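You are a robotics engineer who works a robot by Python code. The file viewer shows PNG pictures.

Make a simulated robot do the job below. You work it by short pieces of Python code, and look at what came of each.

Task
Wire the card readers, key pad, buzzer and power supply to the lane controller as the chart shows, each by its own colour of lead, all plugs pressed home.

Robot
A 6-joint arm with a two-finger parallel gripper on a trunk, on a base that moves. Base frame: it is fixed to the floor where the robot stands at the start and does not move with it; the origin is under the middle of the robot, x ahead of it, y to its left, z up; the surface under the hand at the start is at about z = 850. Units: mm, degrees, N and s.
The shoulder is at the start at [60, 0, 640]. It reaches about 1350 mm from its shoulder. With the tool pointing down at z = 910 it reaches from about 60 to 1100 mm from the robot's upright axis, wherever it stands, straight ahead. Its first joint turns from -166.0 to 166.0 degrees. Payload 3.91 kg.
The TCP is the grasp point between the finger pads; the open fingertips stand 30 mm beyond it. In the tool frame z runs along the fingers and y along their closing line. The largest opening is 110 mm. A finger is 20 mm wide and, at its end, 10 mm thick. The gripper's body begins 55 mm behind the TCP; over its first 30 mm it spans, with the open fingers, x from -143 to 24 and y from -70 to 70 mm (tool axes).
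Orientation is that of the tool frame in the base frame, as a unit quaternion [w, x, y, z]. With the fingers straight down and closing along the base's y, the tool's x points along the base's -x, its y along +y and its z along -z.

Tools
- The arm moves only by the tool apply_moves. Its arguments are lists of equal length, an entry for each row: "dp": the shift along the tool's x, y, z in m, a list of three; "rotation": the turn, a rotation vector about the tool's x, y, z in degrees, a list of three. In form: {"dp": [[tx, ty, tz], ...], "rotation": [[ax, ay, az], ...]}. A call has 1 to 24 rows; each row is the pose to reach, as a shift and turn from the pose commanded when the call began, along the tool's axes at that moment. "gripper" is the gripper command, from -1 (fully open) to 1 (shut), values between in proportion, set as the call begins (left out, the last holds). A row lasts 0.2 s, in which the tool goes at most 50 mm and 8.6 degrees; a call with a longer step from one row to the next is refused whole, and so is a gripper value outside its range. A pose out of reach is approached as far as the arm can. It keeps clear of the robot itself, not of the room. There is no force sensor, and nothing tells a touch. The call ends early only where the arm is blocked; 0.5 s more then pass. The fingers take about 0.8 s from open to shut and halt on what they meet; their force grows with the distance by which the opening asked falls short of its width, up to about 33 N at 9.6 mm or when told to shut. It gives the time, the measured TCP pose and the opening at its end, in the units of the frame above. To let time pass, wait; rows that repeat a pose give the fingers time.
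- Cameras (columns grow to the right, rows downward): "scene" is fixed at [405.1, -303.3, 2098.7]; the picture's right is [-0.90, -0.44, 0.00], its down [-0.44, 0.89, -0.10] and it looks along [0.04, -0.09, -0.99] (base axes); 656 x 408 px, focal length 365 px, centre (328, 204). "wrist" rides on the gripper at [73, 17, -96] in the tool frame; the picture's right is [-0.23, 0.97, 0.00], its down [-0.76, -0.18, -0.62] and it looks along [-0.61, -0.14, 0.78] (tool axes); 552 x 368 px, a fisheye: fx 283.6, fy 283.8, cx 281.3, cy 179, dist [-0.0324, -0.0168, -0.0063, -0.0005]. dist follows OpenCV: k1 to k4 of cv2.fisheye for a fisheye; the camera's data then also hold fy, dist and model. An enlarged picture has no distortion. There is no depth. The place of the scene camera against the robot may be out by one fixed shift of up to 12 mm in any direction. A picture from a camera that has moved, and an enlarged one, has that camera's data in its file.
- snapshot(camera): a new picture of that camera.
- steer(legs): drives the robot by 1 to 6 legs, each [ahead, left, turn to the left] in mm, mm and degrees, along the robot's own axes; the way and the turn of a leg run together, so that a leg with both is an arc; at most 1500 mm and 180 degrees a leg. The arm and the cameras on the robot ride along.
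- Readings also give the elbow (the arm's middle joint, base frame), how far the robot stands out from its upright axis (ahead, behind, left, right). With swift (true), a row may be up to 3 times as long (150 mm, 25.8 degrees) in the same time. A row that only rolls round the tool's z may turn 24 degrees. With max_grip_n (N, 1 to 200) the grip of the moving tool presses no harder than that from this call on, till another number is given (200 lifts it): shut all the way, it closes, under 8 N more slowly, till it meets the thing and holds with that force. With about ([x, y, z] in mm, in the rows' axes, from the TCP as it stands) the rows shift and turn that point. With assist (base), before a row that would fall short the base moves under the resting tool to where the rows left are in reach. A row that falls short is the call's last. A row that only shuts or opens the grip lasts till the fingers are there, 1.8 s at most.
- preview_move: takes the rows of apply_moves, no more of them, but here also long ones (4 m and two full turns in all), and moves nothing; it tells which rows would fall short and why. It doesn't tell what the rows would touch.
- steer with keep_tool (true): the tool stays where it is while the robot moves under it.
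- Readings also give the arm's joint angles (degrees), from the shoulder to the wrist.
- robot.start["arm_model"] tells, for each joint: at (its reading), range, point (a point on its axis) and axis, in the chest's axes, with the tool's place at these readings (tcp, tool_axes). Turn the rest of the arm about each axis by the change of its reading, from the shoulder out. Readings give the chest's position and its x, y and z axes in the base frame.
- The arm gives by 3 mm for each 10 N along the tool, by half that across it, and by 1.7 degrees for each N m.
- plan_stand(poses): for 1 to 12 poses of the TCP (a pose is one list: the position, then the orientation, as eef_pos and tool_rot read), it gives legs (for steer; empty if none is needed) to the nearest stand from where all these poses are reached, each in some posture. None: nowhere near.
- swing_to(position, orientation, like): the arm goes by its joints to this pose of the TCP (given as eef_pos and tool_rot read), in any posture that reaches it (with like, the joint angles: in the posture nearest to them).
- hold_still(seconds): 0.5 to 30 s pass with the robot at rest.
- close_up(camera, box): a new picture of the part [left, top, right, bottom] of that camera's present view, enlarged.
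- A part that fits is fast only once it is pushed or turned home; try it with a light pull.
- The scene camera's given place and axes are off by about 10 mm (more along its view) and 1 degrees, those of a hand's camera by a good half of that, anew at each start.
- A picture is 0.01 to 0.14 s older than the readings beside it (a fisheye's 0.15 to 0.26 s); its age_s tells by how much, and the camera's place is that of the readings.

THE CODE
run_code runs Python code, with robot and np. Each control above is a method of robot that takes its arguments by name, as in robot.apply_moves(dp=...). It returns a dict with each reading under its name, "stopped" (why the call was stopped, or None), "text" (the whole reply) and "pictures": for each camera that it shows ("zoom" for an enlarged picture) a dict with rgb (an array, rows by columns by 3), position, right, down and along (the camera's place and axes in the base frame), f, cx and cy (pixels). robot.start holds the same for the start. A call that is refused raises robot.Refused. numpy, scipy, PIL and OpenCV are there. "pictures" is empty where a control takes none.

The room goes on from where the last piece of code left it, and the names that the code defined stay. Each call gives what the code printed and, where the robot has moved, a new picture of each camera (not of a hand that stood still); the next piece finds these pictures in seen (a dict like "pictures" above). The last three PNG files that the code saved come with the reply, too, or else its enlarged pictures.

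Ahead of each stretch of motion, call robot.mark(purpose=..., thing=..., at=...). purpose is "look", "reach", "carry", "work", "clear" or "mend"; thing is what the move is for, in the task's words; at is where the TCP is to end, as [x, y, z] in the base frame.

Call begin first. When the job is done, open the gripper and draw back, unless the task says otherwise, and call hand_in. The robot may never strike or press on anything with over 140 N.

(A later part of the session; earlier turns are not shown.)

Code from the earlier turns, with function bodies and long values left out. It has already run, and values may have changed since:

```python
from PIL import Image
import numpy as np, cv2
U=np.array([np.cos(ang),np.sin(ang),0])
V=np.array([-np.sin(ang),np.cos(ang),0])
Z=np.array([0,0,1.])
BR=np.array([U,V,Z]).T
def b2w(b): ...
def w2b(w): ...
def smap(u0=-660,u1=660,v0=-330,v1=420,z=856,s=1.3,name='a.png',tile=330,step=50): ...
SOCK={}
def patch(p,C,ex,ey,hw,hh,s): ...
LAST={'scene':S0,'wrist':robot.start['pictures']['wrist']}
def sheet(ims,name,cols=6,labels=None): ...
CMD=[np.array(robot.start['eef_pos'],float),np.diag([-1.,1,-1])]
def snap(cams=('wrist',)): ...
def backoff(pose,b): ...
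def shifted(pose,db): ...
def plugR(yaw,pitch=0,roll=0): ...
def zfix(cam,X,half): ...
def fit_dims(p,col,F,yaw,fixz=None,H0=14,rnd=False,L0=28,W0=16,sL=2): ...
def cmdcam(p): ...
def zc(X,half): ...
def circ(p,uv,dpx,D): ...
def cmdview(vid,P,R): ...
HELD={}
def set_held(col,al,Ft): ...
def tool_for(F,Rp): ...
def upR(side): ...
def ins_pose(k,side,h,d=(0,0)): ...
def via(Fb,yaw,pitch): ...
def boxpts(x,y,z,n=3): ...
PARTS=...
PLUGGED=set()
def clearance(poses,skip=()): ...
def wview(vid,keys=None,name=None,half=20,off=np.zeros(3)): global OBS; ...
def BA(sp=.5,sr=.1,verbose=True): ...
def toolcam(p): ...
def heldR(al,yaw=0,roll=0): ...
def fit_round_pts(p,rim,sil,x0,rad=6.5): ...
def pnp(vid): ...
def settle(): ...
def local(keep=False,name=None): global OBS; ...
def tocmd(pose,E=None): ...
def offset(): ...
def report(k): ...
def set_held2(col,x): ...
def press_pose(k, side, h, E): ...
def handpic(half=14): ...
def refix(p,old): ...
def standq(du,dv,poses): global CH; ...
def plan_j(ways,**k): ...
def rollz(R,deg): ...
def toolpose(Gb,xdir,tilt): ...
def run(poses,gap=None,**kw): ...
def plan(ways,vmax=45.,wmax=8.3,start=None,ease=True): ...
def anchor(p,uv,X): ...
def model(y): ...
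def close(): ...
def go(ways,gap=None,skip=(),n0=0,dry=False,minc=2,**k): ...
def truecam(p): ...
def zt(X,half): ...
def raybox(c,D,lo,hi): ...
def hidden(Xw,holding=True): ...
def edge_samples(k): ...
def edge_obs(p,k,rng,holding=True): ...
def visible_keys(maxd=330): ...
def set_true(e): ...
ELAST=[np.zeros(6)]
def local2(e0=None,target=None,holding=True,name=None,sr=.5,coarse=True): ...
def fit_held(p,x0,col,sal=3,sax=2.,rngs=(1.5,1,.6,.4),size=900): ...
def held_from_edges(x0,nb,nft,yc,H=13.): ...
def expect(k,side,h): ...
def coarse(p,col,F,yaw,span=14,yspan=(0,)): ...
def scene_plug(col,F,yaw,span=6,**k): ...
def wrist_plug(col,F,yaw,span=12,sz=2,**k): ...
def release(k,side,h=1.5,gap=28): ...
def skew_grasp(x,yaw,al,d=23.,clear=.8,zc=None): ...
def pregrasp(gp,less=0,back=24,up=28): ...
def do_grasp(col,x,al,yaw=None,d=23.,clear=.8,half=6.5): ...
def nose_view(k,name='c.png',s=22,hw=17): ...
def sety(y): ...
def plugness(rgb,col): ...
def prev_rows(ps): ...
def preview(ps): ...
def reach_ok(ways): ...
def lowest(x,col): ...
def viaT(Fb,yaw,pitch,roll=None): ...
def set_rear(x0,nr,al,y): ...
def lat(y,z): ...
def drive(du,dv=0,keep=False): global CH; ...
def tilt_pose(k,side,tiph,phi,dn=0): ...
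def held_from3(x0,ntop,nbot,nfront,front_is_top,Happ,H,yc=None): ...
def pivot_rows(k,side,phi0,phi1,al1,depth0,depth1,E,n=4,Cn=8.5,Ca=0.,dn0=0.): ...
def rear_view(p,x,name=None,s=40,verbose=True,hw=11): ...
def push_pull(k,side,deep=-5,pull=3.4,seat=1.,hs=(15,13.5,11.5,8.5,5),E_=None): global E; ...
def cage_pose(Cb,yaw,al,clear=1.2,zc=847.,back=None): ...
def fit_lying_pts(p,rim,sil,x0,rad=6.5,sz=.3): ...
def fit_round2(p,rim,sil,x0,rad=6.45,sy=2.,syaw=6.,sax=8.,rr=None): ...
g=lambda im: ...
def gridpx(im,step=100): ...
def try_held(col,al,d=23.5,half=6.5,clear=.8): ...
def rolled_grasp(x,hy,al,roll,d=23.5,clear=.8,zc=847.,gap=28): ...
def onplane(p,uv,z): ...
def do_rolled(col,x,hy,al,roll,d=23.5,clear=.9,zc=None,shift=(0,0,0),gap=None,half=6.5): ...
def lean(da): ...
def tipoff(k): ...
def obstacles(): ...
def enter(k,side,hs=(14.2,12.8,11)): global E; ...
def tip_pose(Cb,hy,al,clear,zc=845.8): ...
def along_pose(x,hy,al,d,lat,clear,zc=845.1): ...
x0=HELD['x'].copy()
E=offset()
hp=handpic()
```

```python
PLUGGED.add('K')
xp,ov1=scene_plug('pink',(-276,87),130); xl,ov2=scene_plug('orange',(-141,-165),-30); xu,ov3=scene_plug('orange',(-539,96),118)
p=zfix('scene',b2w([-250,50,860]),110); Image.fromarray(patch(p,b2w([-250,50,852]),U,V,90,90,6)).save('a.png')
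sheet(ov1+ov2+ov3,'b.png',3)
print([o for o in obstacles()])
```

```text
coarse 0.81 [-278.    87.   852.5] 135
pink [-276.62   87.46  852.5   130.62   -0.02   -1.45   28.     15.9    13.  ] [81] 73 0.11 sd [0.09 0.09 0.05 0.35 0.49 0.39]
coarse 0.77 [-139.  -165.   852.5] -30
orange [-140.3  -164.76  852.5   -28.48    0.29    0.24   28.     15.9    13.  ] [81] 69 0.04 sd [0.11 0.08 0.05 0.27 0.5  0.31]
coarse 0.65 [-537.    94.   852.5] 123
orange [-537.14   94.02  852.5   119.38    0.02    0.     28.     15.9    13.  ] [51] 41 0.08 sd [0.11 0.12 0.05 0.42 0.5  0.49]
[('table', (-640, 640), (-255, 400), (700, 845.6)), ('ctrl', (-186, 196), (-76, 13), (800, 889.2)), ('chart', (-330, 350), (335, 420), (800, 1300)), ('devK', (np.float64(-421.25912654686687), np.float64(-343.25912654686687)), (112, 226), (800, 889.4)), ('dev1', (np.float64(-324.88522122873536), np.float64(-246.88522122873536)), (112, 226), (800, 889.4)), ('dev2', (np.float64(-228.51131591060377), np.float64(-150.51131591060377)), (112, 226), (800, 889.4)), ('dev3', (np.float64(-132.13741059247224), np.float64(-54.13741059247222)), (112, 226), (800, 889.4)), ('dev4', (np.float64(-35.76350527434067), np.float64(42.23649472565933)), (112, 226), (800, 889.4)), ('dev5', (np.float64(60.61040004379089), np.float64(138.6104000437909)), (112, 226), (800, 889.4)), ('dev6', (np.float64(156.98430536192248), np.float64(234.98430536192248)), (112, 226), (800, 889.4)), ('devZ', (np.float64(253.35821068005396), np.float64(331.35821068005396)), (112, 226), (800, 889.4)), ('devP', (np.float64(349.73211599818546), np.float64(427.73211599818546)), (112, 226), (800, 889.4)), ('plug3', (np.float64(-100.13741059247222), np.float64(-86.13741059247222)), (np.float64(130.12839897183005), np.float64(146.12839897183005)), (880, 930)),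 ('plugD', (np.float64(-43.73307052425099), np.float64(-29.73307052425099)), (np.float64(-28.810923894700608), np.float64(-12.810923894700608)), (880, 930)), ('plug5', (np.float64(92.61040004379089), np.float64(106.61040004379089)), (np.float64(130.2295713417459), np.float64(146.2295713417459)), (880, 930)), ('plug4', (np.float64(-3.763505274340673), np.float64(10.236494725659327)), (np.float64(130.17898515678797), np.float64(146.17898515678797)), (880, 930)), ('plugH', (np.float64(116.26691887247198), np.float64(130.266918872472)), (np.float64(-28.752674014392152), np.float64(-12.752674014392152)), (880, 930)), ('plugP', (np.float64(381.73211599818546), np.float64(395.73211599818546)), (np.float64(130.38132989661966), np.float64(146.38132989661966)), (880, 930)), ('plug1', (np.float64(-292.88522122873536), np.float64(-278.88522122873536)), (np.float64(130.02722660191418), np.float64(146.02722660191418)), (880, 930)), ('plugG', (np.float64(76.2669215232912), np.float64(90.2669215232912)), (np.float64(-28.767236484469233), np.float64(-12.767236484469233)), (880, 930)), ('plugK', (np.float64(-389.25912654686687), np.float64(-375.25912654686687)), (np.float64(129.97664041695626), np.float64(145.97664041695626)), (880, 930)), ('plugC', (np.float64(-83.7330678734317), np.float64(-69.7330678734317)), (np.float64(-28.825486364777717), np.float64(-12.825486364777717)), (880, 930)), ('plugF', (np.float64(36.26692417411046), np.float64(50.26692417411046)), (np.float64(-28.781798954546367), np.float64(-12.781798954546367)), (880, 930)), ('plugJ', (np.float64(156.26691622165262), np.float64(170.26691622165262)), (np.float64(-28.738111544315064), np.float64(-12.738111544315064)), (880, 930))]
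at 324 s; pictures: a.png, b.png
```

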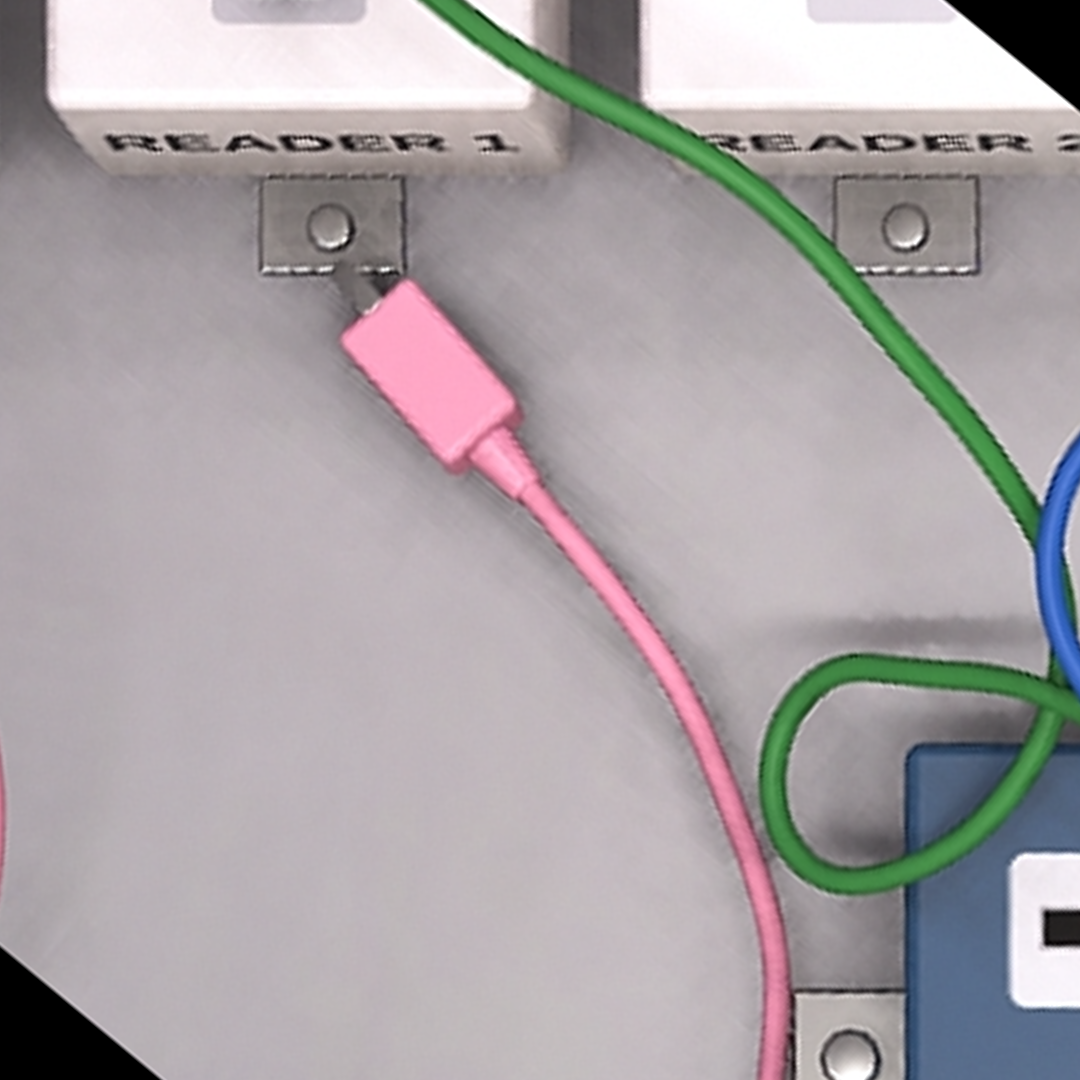

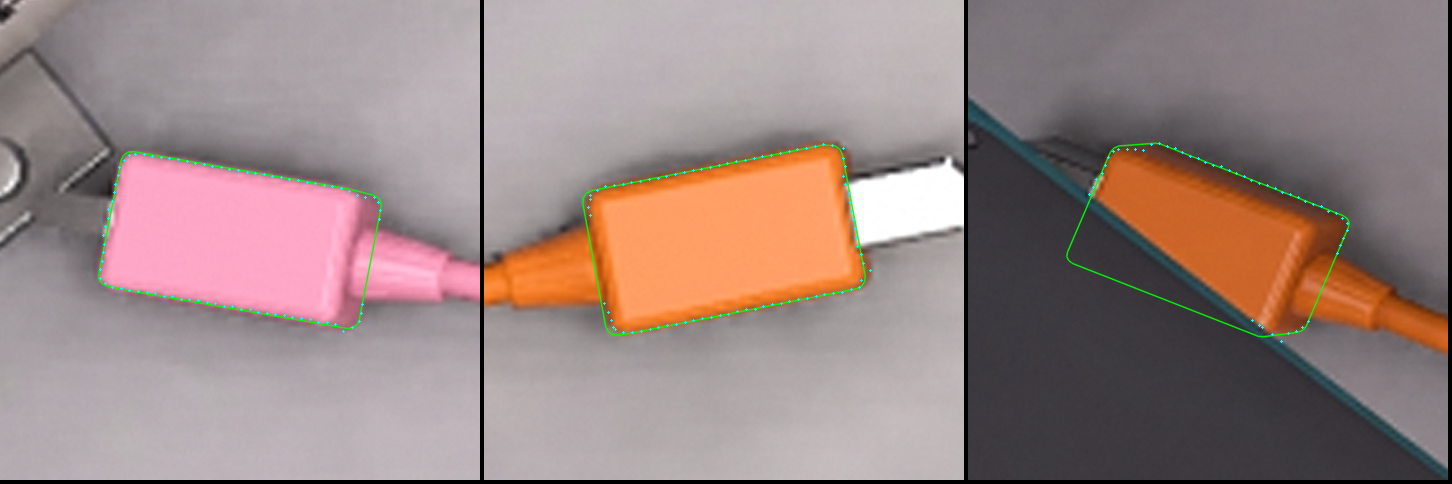

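```python
def parts(pose):
    for nm,pts in PARTS.items():
        X=w2b(pose[0]+pts@pose[1].T); i=X[:,2].argmin(); print('   ',nm,X.min(0).round(),X.max(0).round(),'low at',X[i].round())
def corners(pose):
    for t in ([24,70,-55],[24,-70,-55],[24,70,-85],[24,-70,-85],[-24,70,-55],[-24,-70,-55]): print('     ',t,w2b(pose[0]+pose[1]@np.array(t,float)).round())
for al,hy,roll in [(58,126,0),(58,126,-12),(58,126,12),(65,126,-10)]:
    gp=rolled_grasp(xp,hy,al,roll,19,.9,846); print(al,hy,roll); clearance([gp]); parts(gp); corners(gp)
# green strand heights from wrist + scene
Image.fromarray(LAST['wrist']['rgb']).resize((1104,736)).save('a.png')
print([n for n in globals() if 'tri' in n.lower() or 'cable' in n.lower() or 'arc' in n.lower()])
```

```text
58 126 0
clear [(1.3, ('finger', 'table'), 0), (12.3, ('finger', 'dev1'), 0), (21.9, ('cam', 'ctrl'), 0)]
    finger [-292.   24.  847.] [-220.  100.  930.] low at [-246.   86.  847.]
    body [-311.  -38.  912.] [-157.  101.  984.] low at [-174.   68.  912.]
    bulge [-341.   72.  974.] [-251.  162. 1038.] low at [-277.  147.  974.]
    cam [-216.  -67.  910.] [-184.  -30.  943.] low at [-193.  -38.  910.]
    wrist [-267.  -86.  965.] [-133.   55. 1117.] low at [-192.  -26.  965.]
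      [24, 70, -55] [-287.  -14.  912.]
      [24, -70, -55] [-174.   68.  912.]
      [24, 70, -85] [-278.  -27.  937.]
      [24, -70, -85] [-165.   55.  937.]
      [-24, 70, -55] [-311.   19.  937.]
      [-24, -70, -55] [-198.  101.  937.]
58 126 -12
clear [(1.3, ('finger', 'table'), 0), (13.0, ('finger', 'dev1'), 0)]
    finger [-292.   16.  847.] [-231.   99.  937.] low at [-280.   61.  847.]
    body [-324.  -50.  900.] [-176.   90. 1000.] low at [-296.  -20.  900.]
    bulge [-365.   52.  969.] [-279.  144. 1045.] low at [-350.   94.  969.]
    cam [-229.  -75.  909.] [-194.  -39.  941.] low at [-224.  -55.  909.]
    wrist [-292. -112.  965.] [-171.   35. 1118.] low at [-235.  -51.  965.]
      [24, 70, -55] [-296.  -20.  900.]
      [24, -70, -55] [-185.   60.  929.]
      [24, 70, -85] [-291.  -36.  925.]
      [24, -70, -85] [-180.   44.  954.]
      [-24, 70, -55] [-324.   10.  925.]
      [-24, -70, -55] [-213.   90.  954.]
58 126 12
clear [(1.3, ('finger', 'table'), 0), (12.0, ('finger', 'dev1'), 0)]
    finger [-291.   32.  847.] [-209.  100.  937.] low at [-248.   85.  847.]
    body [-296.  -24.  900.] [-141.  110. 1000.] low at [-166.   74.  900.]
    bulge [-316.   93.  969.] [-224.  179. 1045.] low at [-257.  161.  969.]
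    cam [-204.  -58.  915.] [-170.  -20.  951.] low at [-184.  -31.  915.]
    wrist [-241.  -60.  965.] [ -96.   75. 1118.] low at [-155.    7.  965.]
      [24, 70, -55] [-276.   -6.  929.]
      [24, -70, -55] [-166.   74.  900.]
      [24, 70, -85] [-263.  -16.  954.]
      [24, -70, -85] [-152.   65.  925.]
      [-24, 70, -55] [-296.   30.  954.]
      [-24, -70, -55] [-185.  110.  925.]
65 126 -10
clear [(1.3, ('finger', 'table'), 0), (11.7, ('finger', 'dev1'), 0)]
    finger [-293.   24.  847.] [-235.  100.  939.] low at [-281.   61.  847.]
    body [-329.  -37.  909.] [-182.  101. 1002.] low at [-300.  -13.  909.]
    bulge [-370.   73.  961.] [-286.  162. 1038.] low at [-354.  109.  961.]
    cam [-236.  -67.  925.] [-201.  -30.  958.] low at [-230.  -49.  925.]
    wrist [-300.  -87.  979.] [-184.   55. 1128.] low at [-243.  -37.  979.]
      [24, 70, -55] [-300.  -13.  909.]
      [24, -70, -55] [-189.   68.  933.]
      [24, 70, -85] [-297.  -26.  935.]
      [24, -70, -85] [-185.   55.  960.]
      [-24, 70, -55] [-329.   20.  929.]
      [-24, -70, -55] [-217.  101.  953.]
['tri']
at 324 s; pictures: a.png
```

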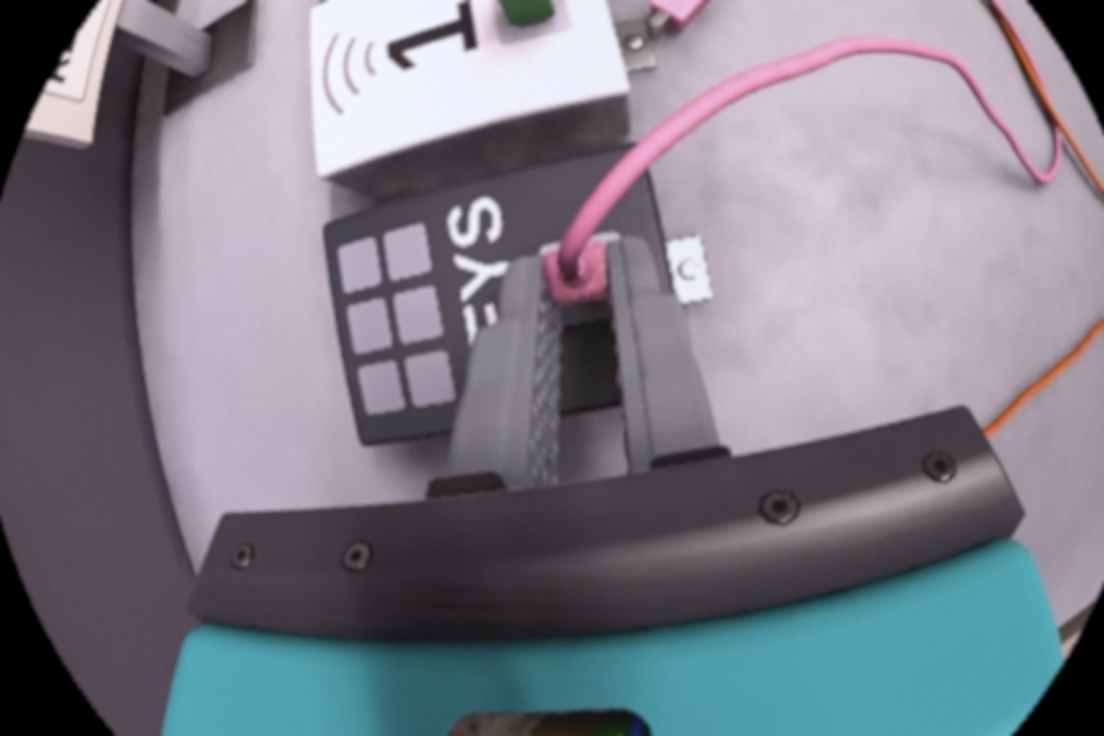

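```python
S=np.array([16,-6,0.])
xc=xp.copy(); xc[:3]+=S
gp=rolled_grasp(xc,127,58,-12,19,.9,845.6)
pg=shifted(backoff(gp,26),[-2,-6,8])
cur=press_pose('K',180,1.5,E)
ways=[backoff(cur,55),toolpose(np.array([-405,112,1008])+S,-10,-28),toolpose(np.array([-305,62,990])+S,-38,12),shifted(backoff(gp,55),[-6,-10,14]),pg]
ps=go(ways,dry=True,start=cur); clearance([shifted(q,-S) for q in ps[2:]])
for i,q in enumerate(ps): print(i,[(nm,w2b(q[0]+pts@q[1].T)[w2b(q[0]+pts@q[1].T)[:,2].argmin()].round()-S) for nm,pts in PARTS.items() if nm in('finger','bulge','body')])
```

```text
qmin [  3.  -2.   0.  70. -33.  39. -69.   0.] qmax [ 28.  23.   0. 111.  20. 102. -53.   0.] maxstep [ 3.  3.  0.  6.  6. 11.  4.  0.]
clear [(-5.9, ('finger', 'plugK'), 0)]
rows 15
clear []
0 [('finger', array([-406.,  157.,  915.])), ('body', array([-467.,  204.,  976.])), ('bulge', array([-573.,  134.,  901.]))]
1 [('finger', array([-422.,  156.,  952.])), ('body', array([-483.,  204., 1013.])), ('bulge', array([-589.,  134.,  938.]))]
2 [('finger', array([-415.,  144.,  988.])), ('body', array([-466.,  197., 1053.])), ('bulge', array([-583.,  139.,  985.]))]
3 [('finger', array([-413.,   88.,  999.])), ('body', array([-472.,   52., 1069.])), ('bulge', array([-571.,  144., 1011.]))]
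4 [('finger', array([-402.,   80.,  999.])), ('body', array([-457.,   47., 1073.])), ('bulge', array([-553.,  149., 1028.]))]
5 [('finger', array([-372.,  114.,  998.])), ('body', array([-387.,  172., 1077.])), ('bulge', array([-479.,  168., 1042.]))]
6 [('finger', array([-355.,  107.,  996.])), ('body', array([-357.,  162., 1078.])), ('bulge', array([-451.,  167., 1053.]))]
7 [('finger', array([-336.,  101.,  994.])), ('body', array([-326.,  151., 1078.])), ('bulge', array([-422.,  164., 1064.]))]
8 [('finger', array([-301.,   83.,  989.])), ('body', array([-256.,  111., 1072.])), ('bulge', array([-391.,  158., 1072.]))]
9 [('finger', array([-285.,   74.,  983.])), ('body', array([-231.,   93., 1063.])), ('bulge', array([-362.,  148., 1079.]))]
10 [('finger', array([-300.,   33.,  971.])), ('body', array([-305.,  -32., 1046.])), ('bulge', array([-382.,   85., 1078.]))]
11 [('finger', array([-290.,   28.,  955.])), ('body', array([-298.,  -45., 1021.])), ('bulge', array([-366.,   73., 1069.]))]
12 [('finger', array([-281.,   24.,  931.])), ('body', array([-293.,  -56.,  989.])), ('bulge', array([-352.,   59., 1051.]))]
13 [('finger', array([-277.,   28.,  893.])), ('body', array([-291.,  -54.,  946.])), ('bulge', array([-347.,   59., 1014.]))]
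14 [('finger', array([-278.,   41.,  876.])), ('body', array([-292.,  -41.,  929.])), ('bulge', array([-348.,   72.,  998.]))]
at 324 s; pictures: scene, wrist
```

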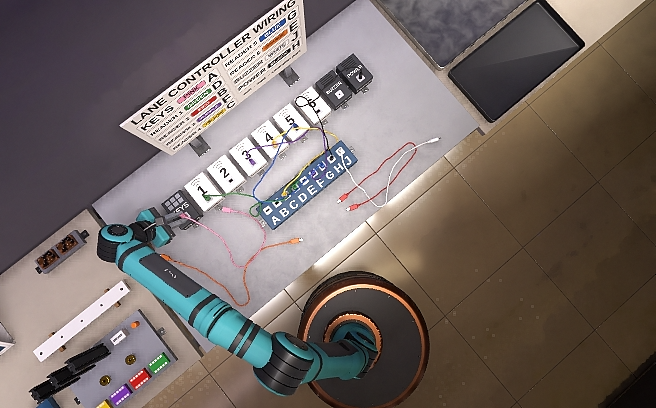

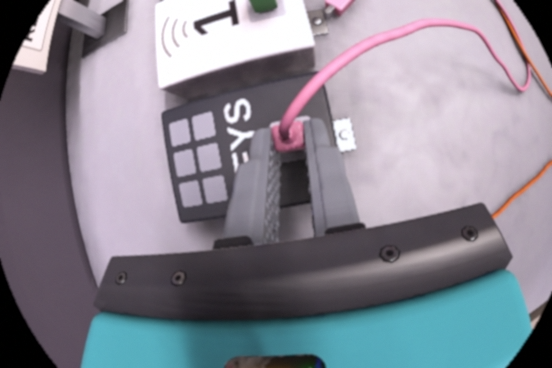

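```python
release('K',180,1.5,gap=27)
robot.mark(purpose='reach',thing='free pink plug',at=[float(v) for v in gp[0]])
r=go(ways); settle()
x,ov=wrist_plug('pink',xc[:3],130,span=8)
p=zc(SOCK['K']+Z*14-BR@(-S),30); p2=zc(SOCK['1']+Z*14-BR@(-S),30)
sheet(ov+[cv2.resize(p['rgb'],(720,480)),cv2.resize(p2['rgb'],(720,480))],'a.png',3)
```

```text
t 324.8 tcp [-387.21  126.96  933.1 ] err [-3.25 -1.6   2.19] rot [-0.1   0.48 -0.31] gap 26.8 q [5.3, 21.8, 0.0, 80.1, -32.9, 90.7, -68.0] 
qmin [  3.  -2.   0.  70. -33.  39. -69.   0.] qmax [ 28.  23.   0. 111.  20. 102. -53.   0.] maxstep [ 3.  3.  0.  6.  6. 11.  4.  0.]
clear [(-5.9, ('finger', 'plugK'), 0)]
rows 15
t 328.8 tcp [-247.35   37.18  911.7 ] err [-2.22 -1.18  0.99] rot [-0.31  0.33  0.08] gap 26.8 q [27.4, -0.5, 0.0, 110.9, 19.8, 39.4, -55.8] 
t 329.3 tcp [-247.55   35.66  913.1 ] err [-2.42 -2.7   2.39] rot [-0.31  0.33  0.08] gap 26.8 q [27.3, -0.5, 0.0, 110.9, 19.7, 39.4, -55.7] 
coarse 0.7 [-262.62   83.46  852.5 ] 130
pink [-264.38   84.46  851.76  131.65    0.05    0.07   28.     15.9    13.  ] [81] 81 0.04 sd [0.29 0.52 0.34 0.34 0.38 0.41]
at 329 s; pictures: scene, wrist
```

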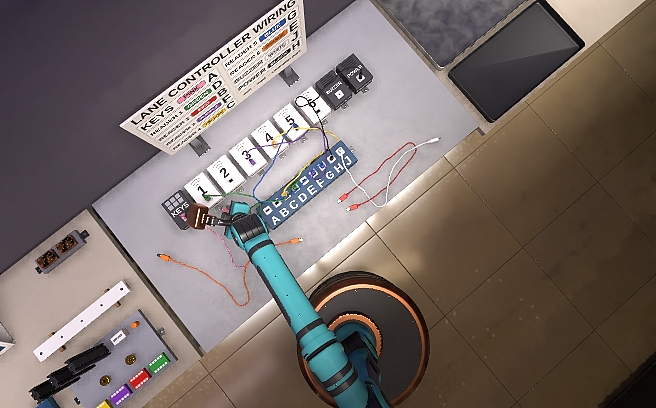

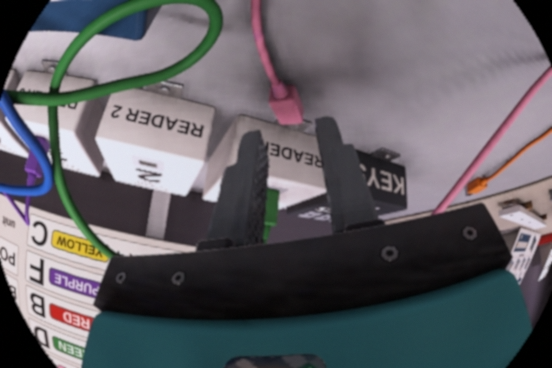

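```python
r=do_rolled('pink',x,130,58,-10,d=19,zc=845.3,shift=[-12,3,.7])
F0=w2b(CMD[0]+CMD[1]@HELD['F']); print(F0)
S=np.array([13,-3,0.])
ways=[shifted(tuple(CMD),[-2,-12,40]),via(np.array([-262,40,975])+S,100,-14),via(np.array([-175,-20,1015])+S,55,-25),via(np.array([-85,-130,965])+S,12,-15),via(np.array([-58,-214,885])+S,-6,-3),via(np.array([-58,-222,862])+S,-6,0),via(np.array([-58,-222,855.5])+S,-6,0)]
ps=go(ways,dry=True,vmax=36,wmax=7.5); clearance([shifted(q,-S) for q in ps])
for i,q in enumerate(ps): print(i,[(nm,w2b(q[0]+pts@q[1].T)[w2b(q[0]+pts@q[1].T)[:,2].argmin()].round()-S) for nm,pts in PARTS.items() if nm in('finger','cam','body')])
hp=handpic(); rear_view(hp,HELD['x'],'b.png',verbose=False);
```

```text
clear [(1.3, ('finger', 'table'), 3), (12.3, ('finger', 'dev1'), 3), (23.0, ('cam', 'ctrl'), 3)]
t 330.5 tcp [-253.71   58.76  884.  ] err [-3.52 -3.13  3.71] rot [-0.41  0.27  0.04] gap 26.8 q [27.7, 3.0, 0.0, 110.0, 24.5, 39.6, -61.7] 
t 331.1 tcp [-253.28   58.3   883.4 ] err [-3.09 -3.6   3.11] rot [-0.62  0.36  0.21] gap 15.1 q [27.7, 3.1, 0.0, 110.0, 24.6, 40.0, -61.7] 
t 331.6 tcp [-253.28   58.3   883.3 ] err [-3.09 -3.6   3.01] rot [-0.68  0.45  0.24] gap 15.1 q [27.7, 3.1, 0.0, 109.9, 24.6, 40.0, -61.7] 
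F [-8.11 -0.4  36.87]
[-263.28   85.4   853.8 ]
qmin [ 19. -13.   0. 108. -58.  27. -61.   0.] qmax [ 33.   3.   0. 126.  24.  74. 101.   0.] maxstep [ 3.  3.  0.  3. 16.  6. 18.  0.]
clear [(6.1, ('finger', 'table'), 23), (19.9, ('finger', 'dev1'), 0)]
rows 24
clear [(6.1, ('finger', 'table'), 23), (16.9, ('finger', 'dev1'), 0)]
0 [('finger', array([-282.,   55.,  863.])), ('body', array([-290.,  -26.,  918.])), ('cam', array([-216.,  -56.,  926.]))]
1 [('finger', array([-283.,   44.,  896.])), ('body', array([-291.,  -37.,  951.])), ('cam', array([-217.,  -67.,  958.]))]
2 [('finger', array([-283.,   36.,  922.])), ('body', array([-297.,  -47.,  975.])), ('cam', array([-226.,  -84.,  977.]))]
3 [('finger', array([-284.,   31.,  937.])), ('body', array([-303.,  -52.,  988.])), ('cam', array([-213.,  -89.,  983.]))]
4 [('finger', array([-283.,   27.,  949.])), ('body', array([-308.,  -55.,  998.])), ('cam', array([-224., -102.,  988.]))]
5 [('finger', array([-282.,   23.,  960.])), ('body', array([-313.,  -57., 1009.])), ('cam', array([-235., -113.,  992.]))]
6 [('finger', array([-236.,   22.,  970.])), ('body', array([-178.,  -42., 1018.])), ('cam', array([-247., -124.,  999.]))]
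7 [('finger', array([-228.,   11.,  979.])), ('body', array([-178.,  -61., 1024.])), ('cam', array([-256., -134., 1004.]))]
8 [('finger', array([-217.,    0.,  987.])), ('body', array([-177.,  -78., 1030.])), ('cam', array([-263., -140., 1008.]))]
9 [('finger', array([-205.,   -9.,  993.])), ('body', array([-176.,  -94., 1035.])), ('cam', array([-268., -144., 1009.]))]
10 [('finger', array([-234.,   -4.,  998.])), ('body', array([-306.,  -59., 1037.])), ('cam', array([-282., -165., 1008.]))]
11 [('finger', array([-219.,  -11., 1002.])), ('body', array([-298.,  -58., 1038.])), ('cam', array([-287., -165., 1006.]))]
12 [('finger', array([-204.,  -19., 1003.])), ('body', array([-288.,  -57., 1038.])), ('cam', array([-290., -164., 1003.]))]
13 [('finger', array([-155.,  -59., 1002.])), ('body', array([-171., -150., 1035.])), ('cam', array([-291., -163., 1001.]))]
14 [('finger', array([-142.,  -75.,  997.])), ('body', array([-169., -164., 1031.])), ('cam', array([-290., -162.,  999.]))]
15 [('finger', array([-130.,  -92.,  990.])), ('body', array([-167., -176., 1026.])), ('cam', array([-288., -160.,  997.]))]
16 [('finger', array([-119., -110.,  981.])), ('body', array([-164., -188., 1021.])), ('cam', array([-262., -150.,  995.]))]
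17 [('finger', array([-109., -129.,  971.])), ('body', array([-162., -200., 1015.])), ('cam', array([-255., -151.,  990.]))]
18 [('finger', array([-100., -149.,  960.])), ('body', array([-158., -213., 1007.])), ('cam', array([-247., -154.,  985.]))]
19 [('finger', array([ -92., -172.,  945.])), ('body', array([-155., -229.,  995.])), ('cam', array([-237., -160.,  977.]))]
20 [('finger', array([ -85., -197.,  924.])), ('body', array([-151., -247.,  978.])), ('cam', array([-226., -169.,  965.]))]
21 [('finger', array([ -80., -221.,  899.])), ('body', array([-146., -265.,  957.])), ('cam', array([-215., -181.,  949.]))]
22 [('finger', array([ -74., -195.,  869.])), ('body', array([-127., -141.,  932.])), ('cam', array([-208., -195.,  929.]))]
23 [('finger', array([ -79., -241.,  852.])), ('body', array([-141., -283.,  916.])), ('cam', array([-207., -198.,  915.]))]
at 332 s; pictures: scene, wrist, b.png
```

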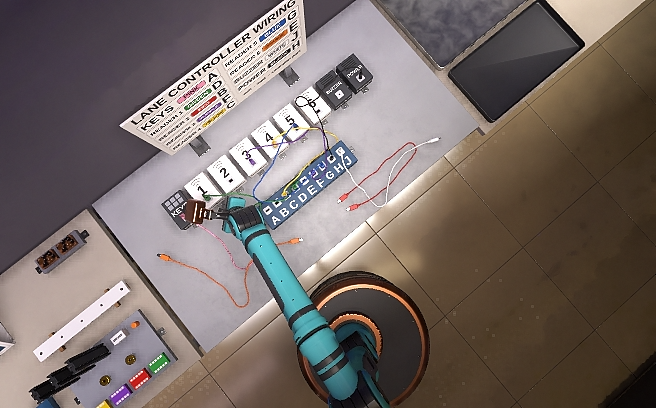

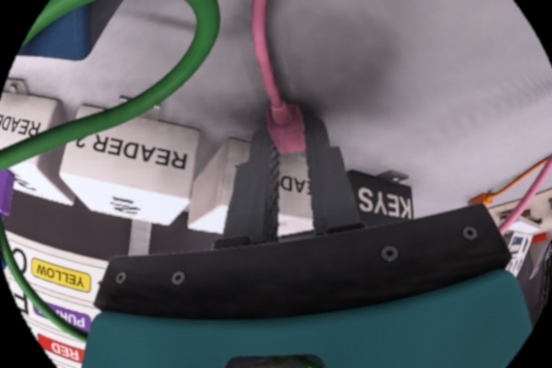

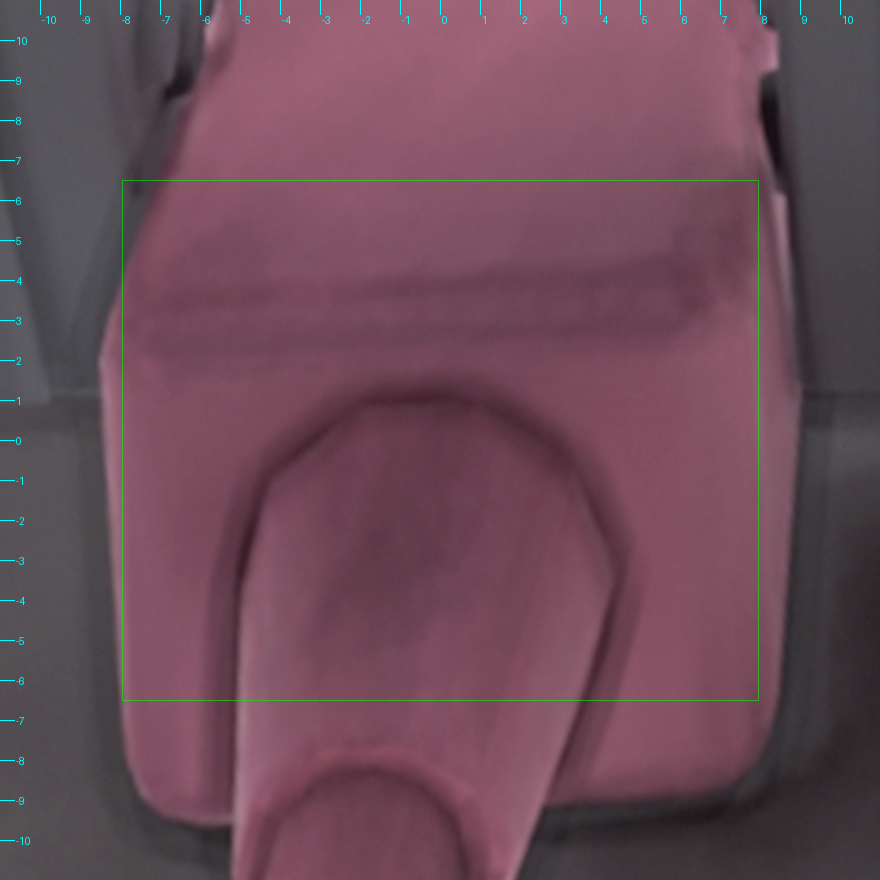

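```python
ways[-1]=via(np.array([-58,-220,857.])+S,-6,0); ways[-2]=via(np.array([-58,-220,864.])+S,-6,0)
robot.mark(purpose='carry',thing='pink plug, lifted over the orange lead to unhook it',at=[float(v) for v in ways[-1][0]])
r=go(ways,vmax=36,wmax=7.5); settle(); snap()
smap(-640,160,-300,280,850,2.0,'m1.png')
```

```text
qmin [ 19. -13.   0. 108. -58.  27. -61.   0.] qmax [ 32.   3.   0. 125.  24.  74. 101.   0.] maxstep [ 3.  3.  0.  3. 15.  6. 18.  0.]
clear [(7.6, ('finger', 'table'), 23), (19.9, ('finger', 'dev1'), 0)]
rows 24
t 337.0 tcp [ -74.17 -223.13  883.8 ] err [-2.94 -3.29 -0.17] rot [ 0.01  0.46 -0.27] gap 15.1 q [32.3, -12.9, 0.0, 125.5, -33.9, 69.9, 100.5] 
t 337.5 tcp [ -74.13 -223.22  884.  ] err [-2.9  -3.38  0.03] rot [ 0.01  0.46 -0.27] gap 15.1 q [32.3, -13.0, 0.0, 125.5, -33.9, 69.9, 100.5]
at 337 s; pictures: scene, wrist, m1.png
```

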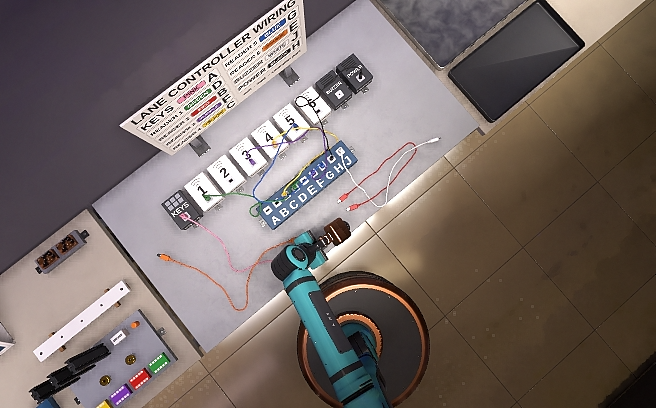

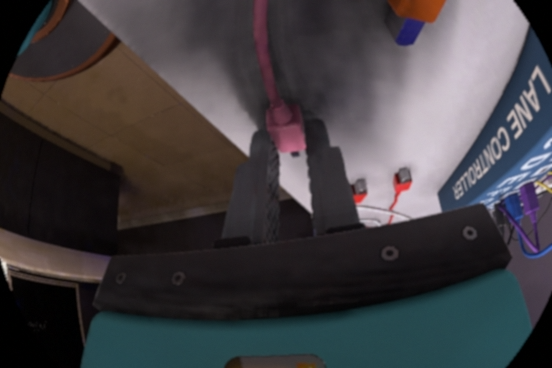

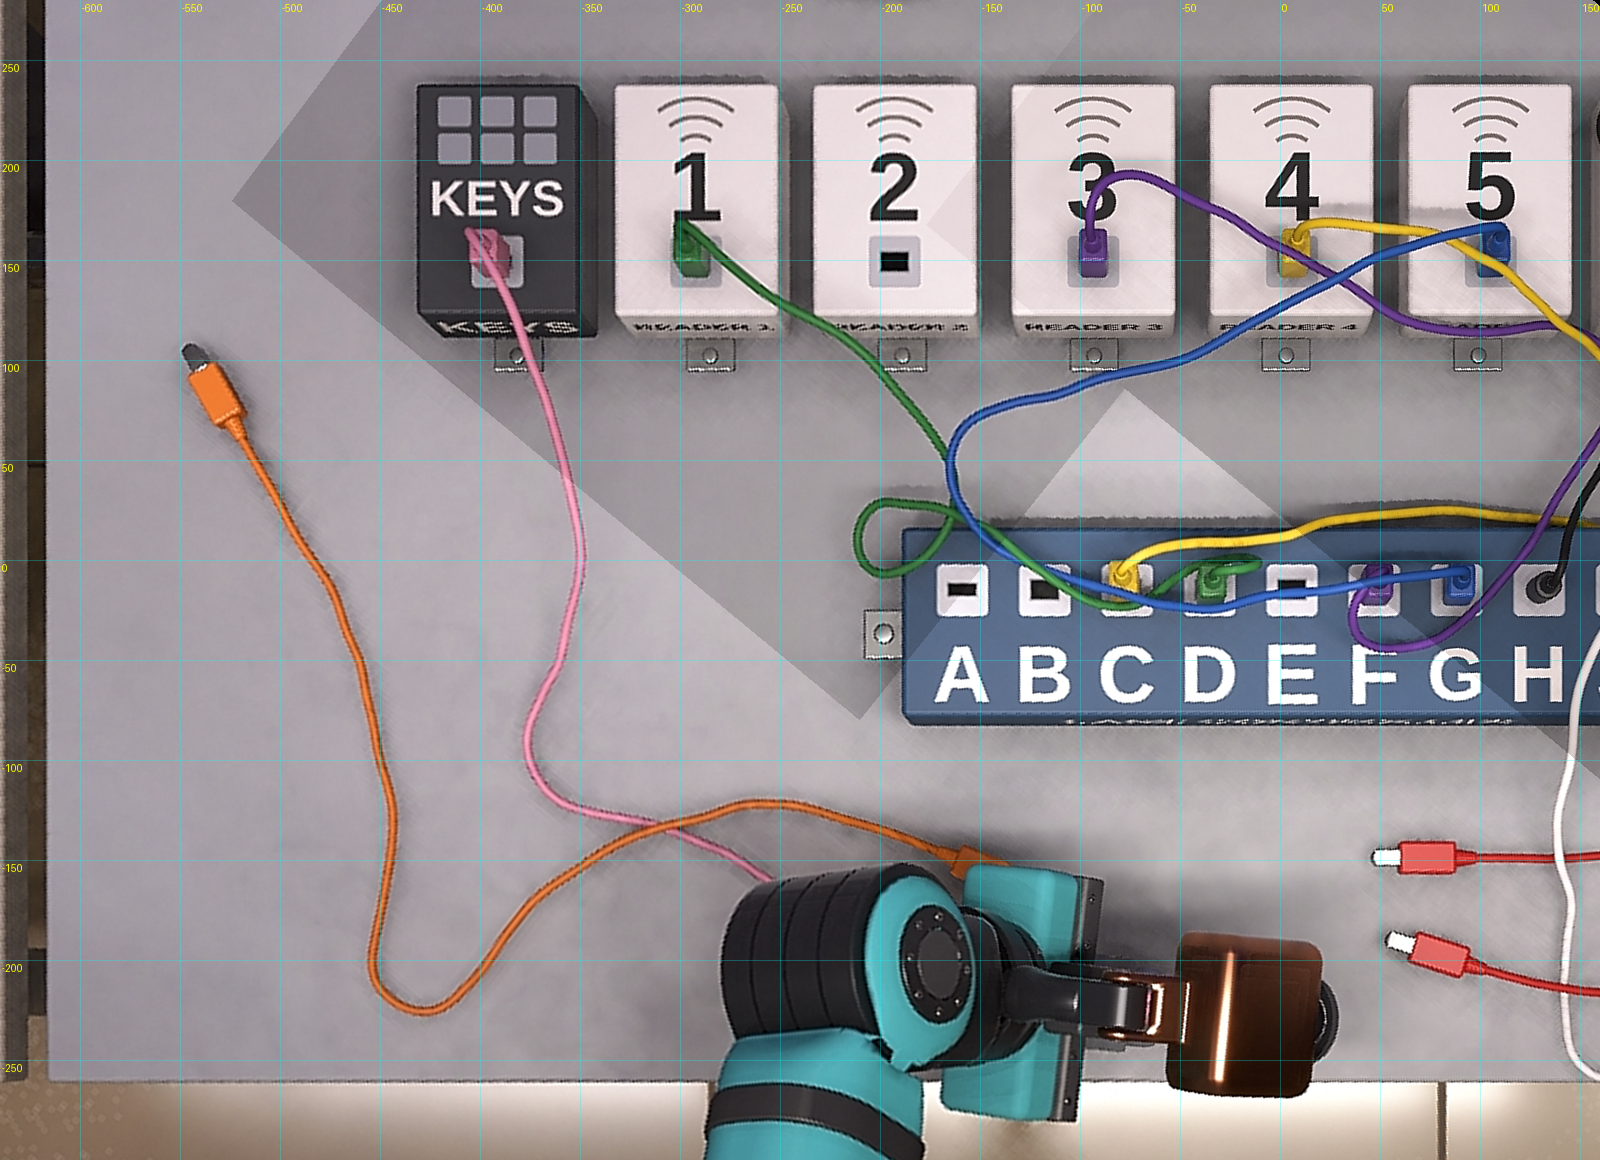

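```python
S=np.array([18,-7.5,-1.])
xc=xu.copy(); xc[:3]+=S
gp=rolled_grasp(xc,119,34.8,0,23.5,.9,845); pg=pregrasp(gp)
cur=tuple(CMD)
w1=shifted(backoff(cur,25),[0,0,22])
ways=[w1,toolpose([-230,-130,945],45-180,42),toolpose([-410,-10,945],98-180,50),pg]
ps=go(ways,dry=True); clearance([shifted(q,-S) for q in ps])
def lows(ps,S=np.zeros(3),names=('finger','cam','body')):
    for i,q in enumerate(ps):
        o=[]
        for nm in names:
            X=w2b(q[0]+PARTS[nm]@q[1].T)-S; o.append('%s %s'%(nm,X[X[:,2].argmin()].round().astype(int)))
        print(i,*o)
lows(ps,S)
```

```text
qmin [  7. -17.   0. 118. -43.  12. -60.   0.] qmax [ 32.  -0.   0. 124.  53.  75. 100.   0.] maxstep [ 4.  4.  0.  3. 32.  6. 36.  0.]
clear []
rows 18
clear []
0 finger [ -89 -235  876] cam [-217 -191  939] body [-151 -276  941]
1 finger [-113 -229  908] cam [-243 -190  971] body [-174 -273  973]
2 finger [-138 -216  920] cam [-273 -196  979] body [-193 -269  982]
3 finger [-156 -204  926] cam [-295 -203  981] body [-205 -264  986]
4 finger [-174 -190  930] cam [-312 -210  982] body [-215 -258  989]
5 finger [-191 -176  933] cam [-327 -215  981] body [-225 -249  990]
6 finger [-210 -161  935] cam [-341 -219  979] body [-235 -238  990]
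7 finger [-232 -143  936] cam [-355 -219  975] body [-247 -224  990]
8 finger [-292  -97  935] cam [-369 -217  971] body [-373 -121  987]
9 finger [-320  -82  935] cam [-379 -212  968] body [-397 -118  986]
10 finger [-347  -67  935] cam [-387 -205  966] body [-418 -115  984]
11 finger [-373  -52  935] cam [-394 -195  963] body [-437 -110  983]
12 finger [-400  -37  935] cam [-401 -181  961] body [-455 -104  982]
13 finger [-429  -20  935] cam [-409 -164  957] body [-473  -96  981]
14 finger [-458   -3  934] cam [-419 -143  952] body [-492  -85  977]
15 finger [-448   29  915] cam [-427 -140  928] body [-378  -28  956]
16 finger [-479   52  888] cam [-437 -114  896] body [-403    3  927]
17 finger [-495   63  875] cam [-443 -100  880] body [-415   18  912]
at 337 s; pictures: scene, wrist
```

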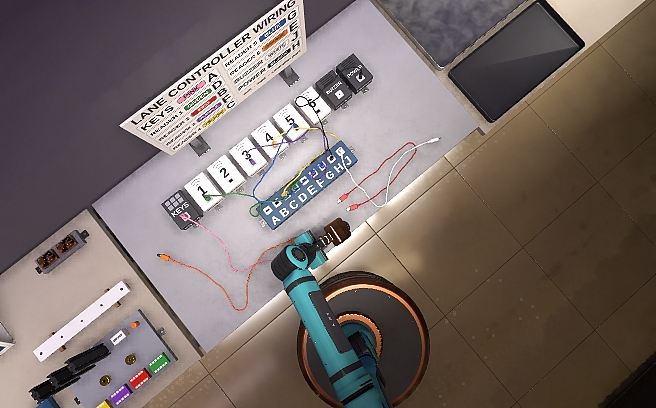

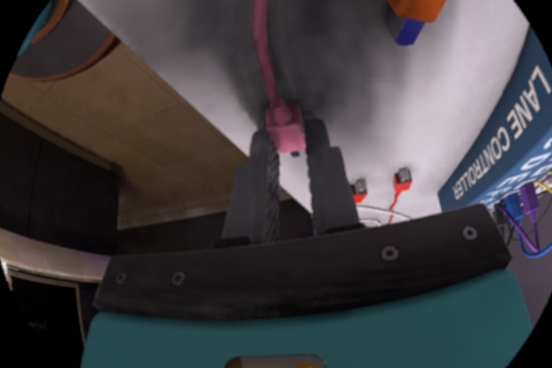

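```python
ways=[w1,toolpose([-230,-130,945],45-180,36),toolpose([-415,-10,945],102-180,38),pg]
ps=go(ways,dry=True)
robot.mark(purpose='clear',thing='pink plug',at=[float(v) for v in w1[0]])
run([cur],gap=27)
robot.mark(purpose='reach',thing='orange plug for port E',at=[float(v) for v in gp[0]])
r=go(ways); settle()
x,ov=wrist_plug('orange',xc[:3],119,span=8)
smap(-640,160,-300,280,850,2.0,'m1.png')
```

```text
qmin [  7. -16.   0. 113. -35.  12. -60.   0.] qmax [ 32.  -0.   0. 124.  53.  75. 100.   0.] maxstep [ 4.  2.  0.  3. 22.  9. 24.  0.]
clear []
rows 19
t 338.0 tcp [ -73.96 -223.59  883.9 ] err [-2.73 -3.75 -0.07] rot [-0.08  0.52 -0.29] gap 26.9 q [32.3, -13.0, 0.0, 125.5, -33.9, 69.9, 100.4] 
qmin [  7. -16.   0. 113. -35.  12. -60.   0.] qmax [ 32.  -0.   0. 124.  53.  75. 100.   0.] maxstep [ 4.  2.  0.  3. 22.  9. 24.  0.]
clear []
rows 19
t 342.8 tcp [-491.41   24.79  902.9 ] err [-4.59 -3.69  3.67] rot [-0.09  0.49 -0.16] gap 26.9 q [6.5, -0.8, 0.0, 118.3, 52.5, 12.3, -58.1] 
t 343.3 tcp [-490.23   25.1   902.8 ] err [-3.42 -3.39  3.57] rot [-0.14  0.58 -0.11] gap 26.9 q [6.5, -0.9, 0.0, 118.3, 52.3, 12.4, -57.8] 
coarse 0.78 [-517.14   86.52  851.5 ] 119
orange [-518.7    89.51  851.    120.79    0.02    0.01   28.     15.9    13.  ] [82] 78 0.04 sd [0.45 0.87 0.19 0.31 0.32 0.39]
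at 343 s; pictures: scene, wrist, m1.png
```

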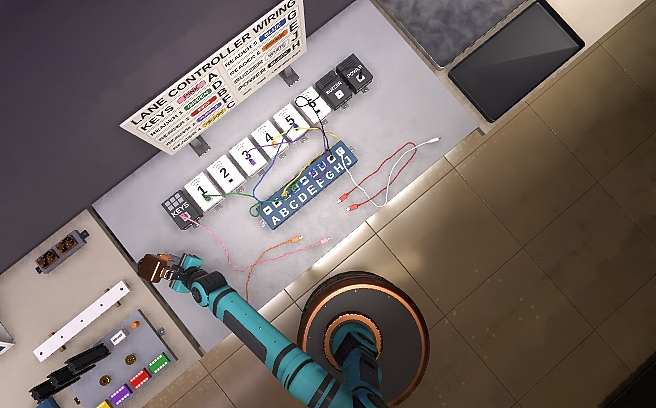

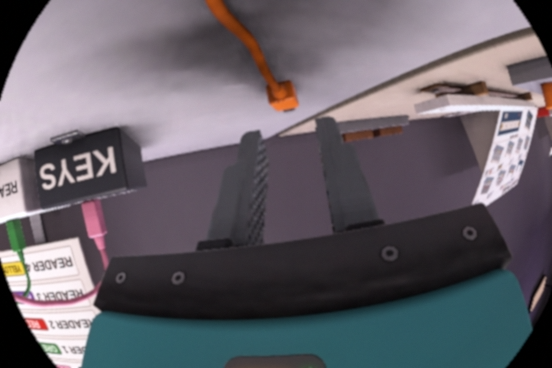

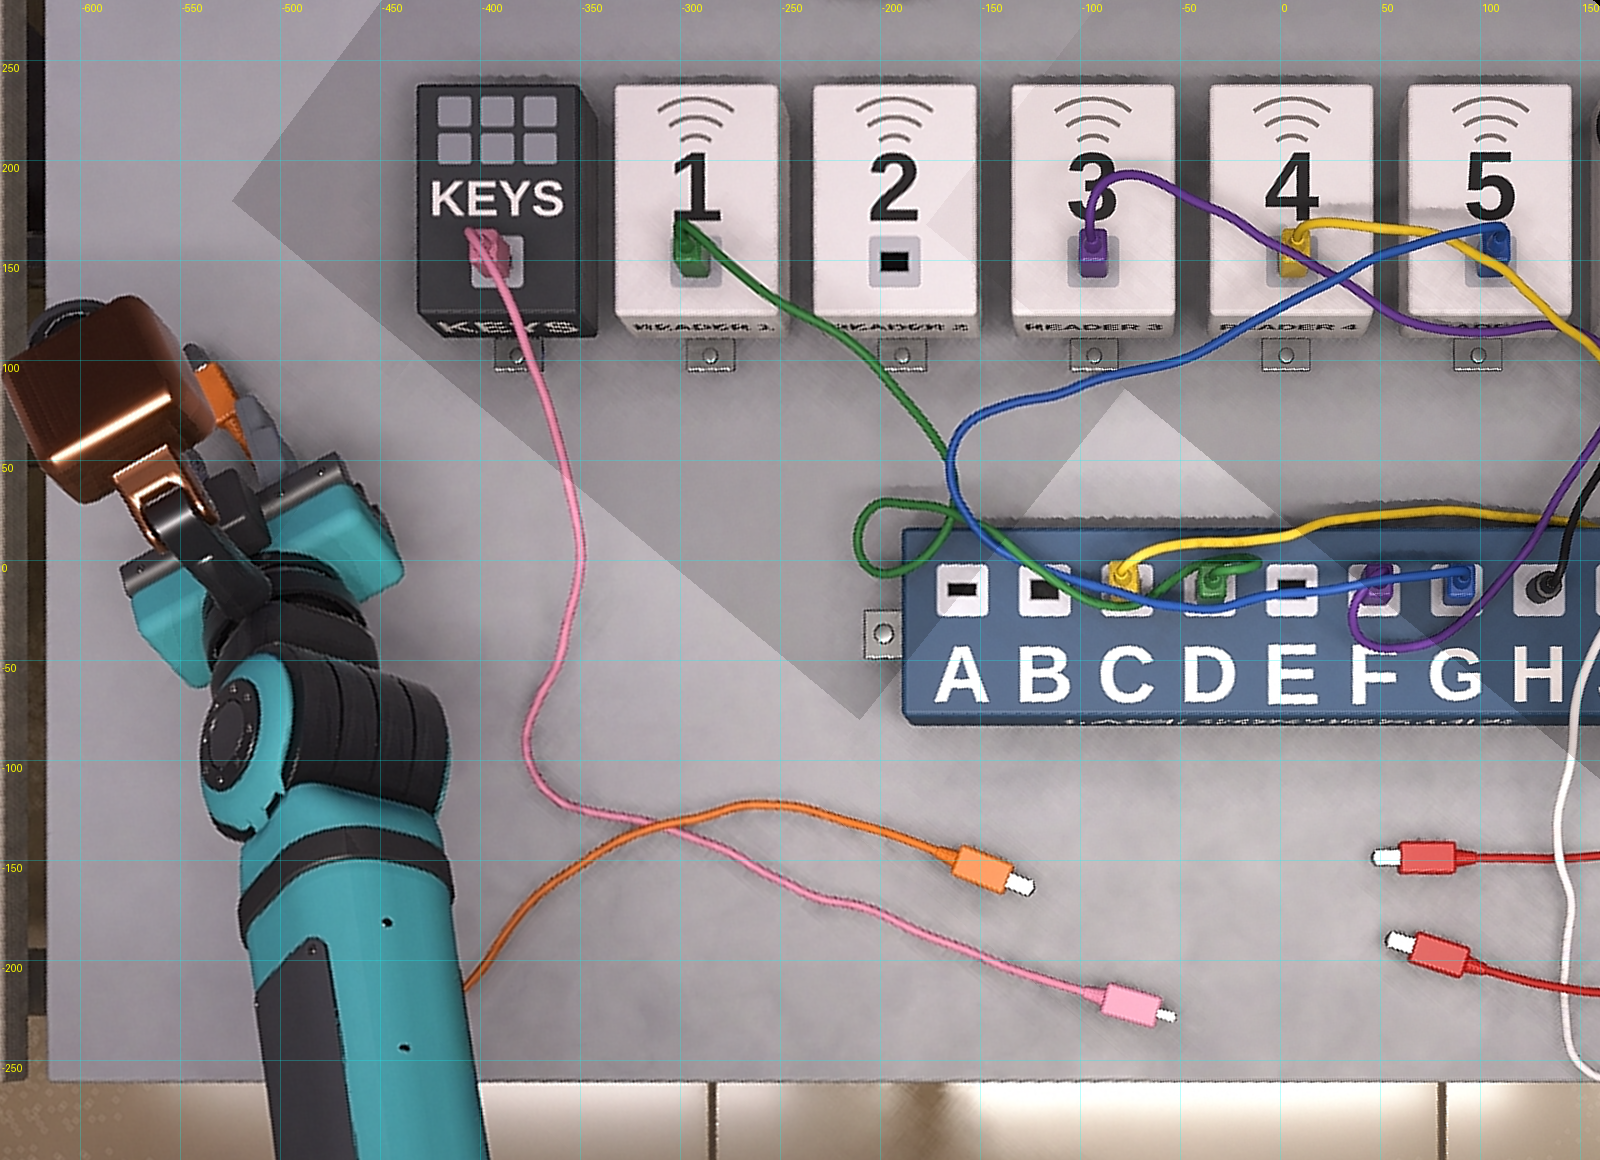

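```python
SHt=np.array([-18.4,4.6,1.5])
pk=zc(SOCK['K']+Z*16-BR@SHt,34); p1=zc(SOCK['1']+Z*16-BR@SHt,34)
def side_view(p,k,sh,hw=26,s=12):
    c=p['position']; C=SOCK[k]+Z*16-BR@sh; d=C-c; d[2]=0; d/=np.linalg.norm(d); rt=np.cross(d,Z)
    im=patch(p,C,rt,Z,hw,hw,s).copy()
    for h in (0,28): y=int((hw+16-h)*s); cv2.line(im,(0,y),(60,y),(0,255,255),1); cv2.line(im,(2*hw*s-60,y),(2*hw*s,y),(0,255,255),1)
    return im
sheet([side_view(pk,'K',SHt),side_view(p1,'1',SHt)],'a.png')
r=do_rolled('orange',x,120.5,34.5,0,d=23.5,zc=844.7,shift=[-18.4,4.6,1.3])
x0=HELD['x'].copy(); hp=handpic(); rear_view(hp,x0,'b.png');
```

```text
clear [(1.3, ('finger', 'table'), 3), (5.2, ('cam', 'table'), 3)]
t 344.5 tcp [-500.73   50.09  875.8 ] err [-3.72 -2.8   4.97] rot [-0.51  0.41 -0.43] gap 26.9 q [6.6, 2.8, 0.0, 117.4, 65.4, 11.9, -71.7] 
t 345.3 tcp [-500.91   50.23  875.7 ] err [-3.89 -2.66  4.87] rot [-0.48  0.35 -0.07] gap 14.9 q [6.6, 2.9, 0.0, 117.3, 65.8, 12.1, -72.5] 
t 345.8 tcp [-501.13   50.24  875.7 ] err [-4.12 -2.65  4.87] rot [-0.48  0.35 -0.07] gap 14.9 q [6.6, 2.9, 0.0, 117.3, 65.8, 12.0, -72.4] 
F [-8.42 -0.4  45.86]
n edges at y -5.5 -3 : 7.61(12) 5.14(3)
n edges at y 3 5.2 : 7.69(14) 5.56(2) 5.34(3) 5.14(3) 4.84(3) -6.39(3) -6.79(5) -7.01(7)
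y edges at n -5 -3 : -8.24(3) 8.21(5) 8.56(7)
y edges at n 2 5 : -7.99(4) -7.11(2) 7.16(2) 7.31(2) 7.41(2)
at 346 s; pictures: scene, wrist, a.png, b.png
```

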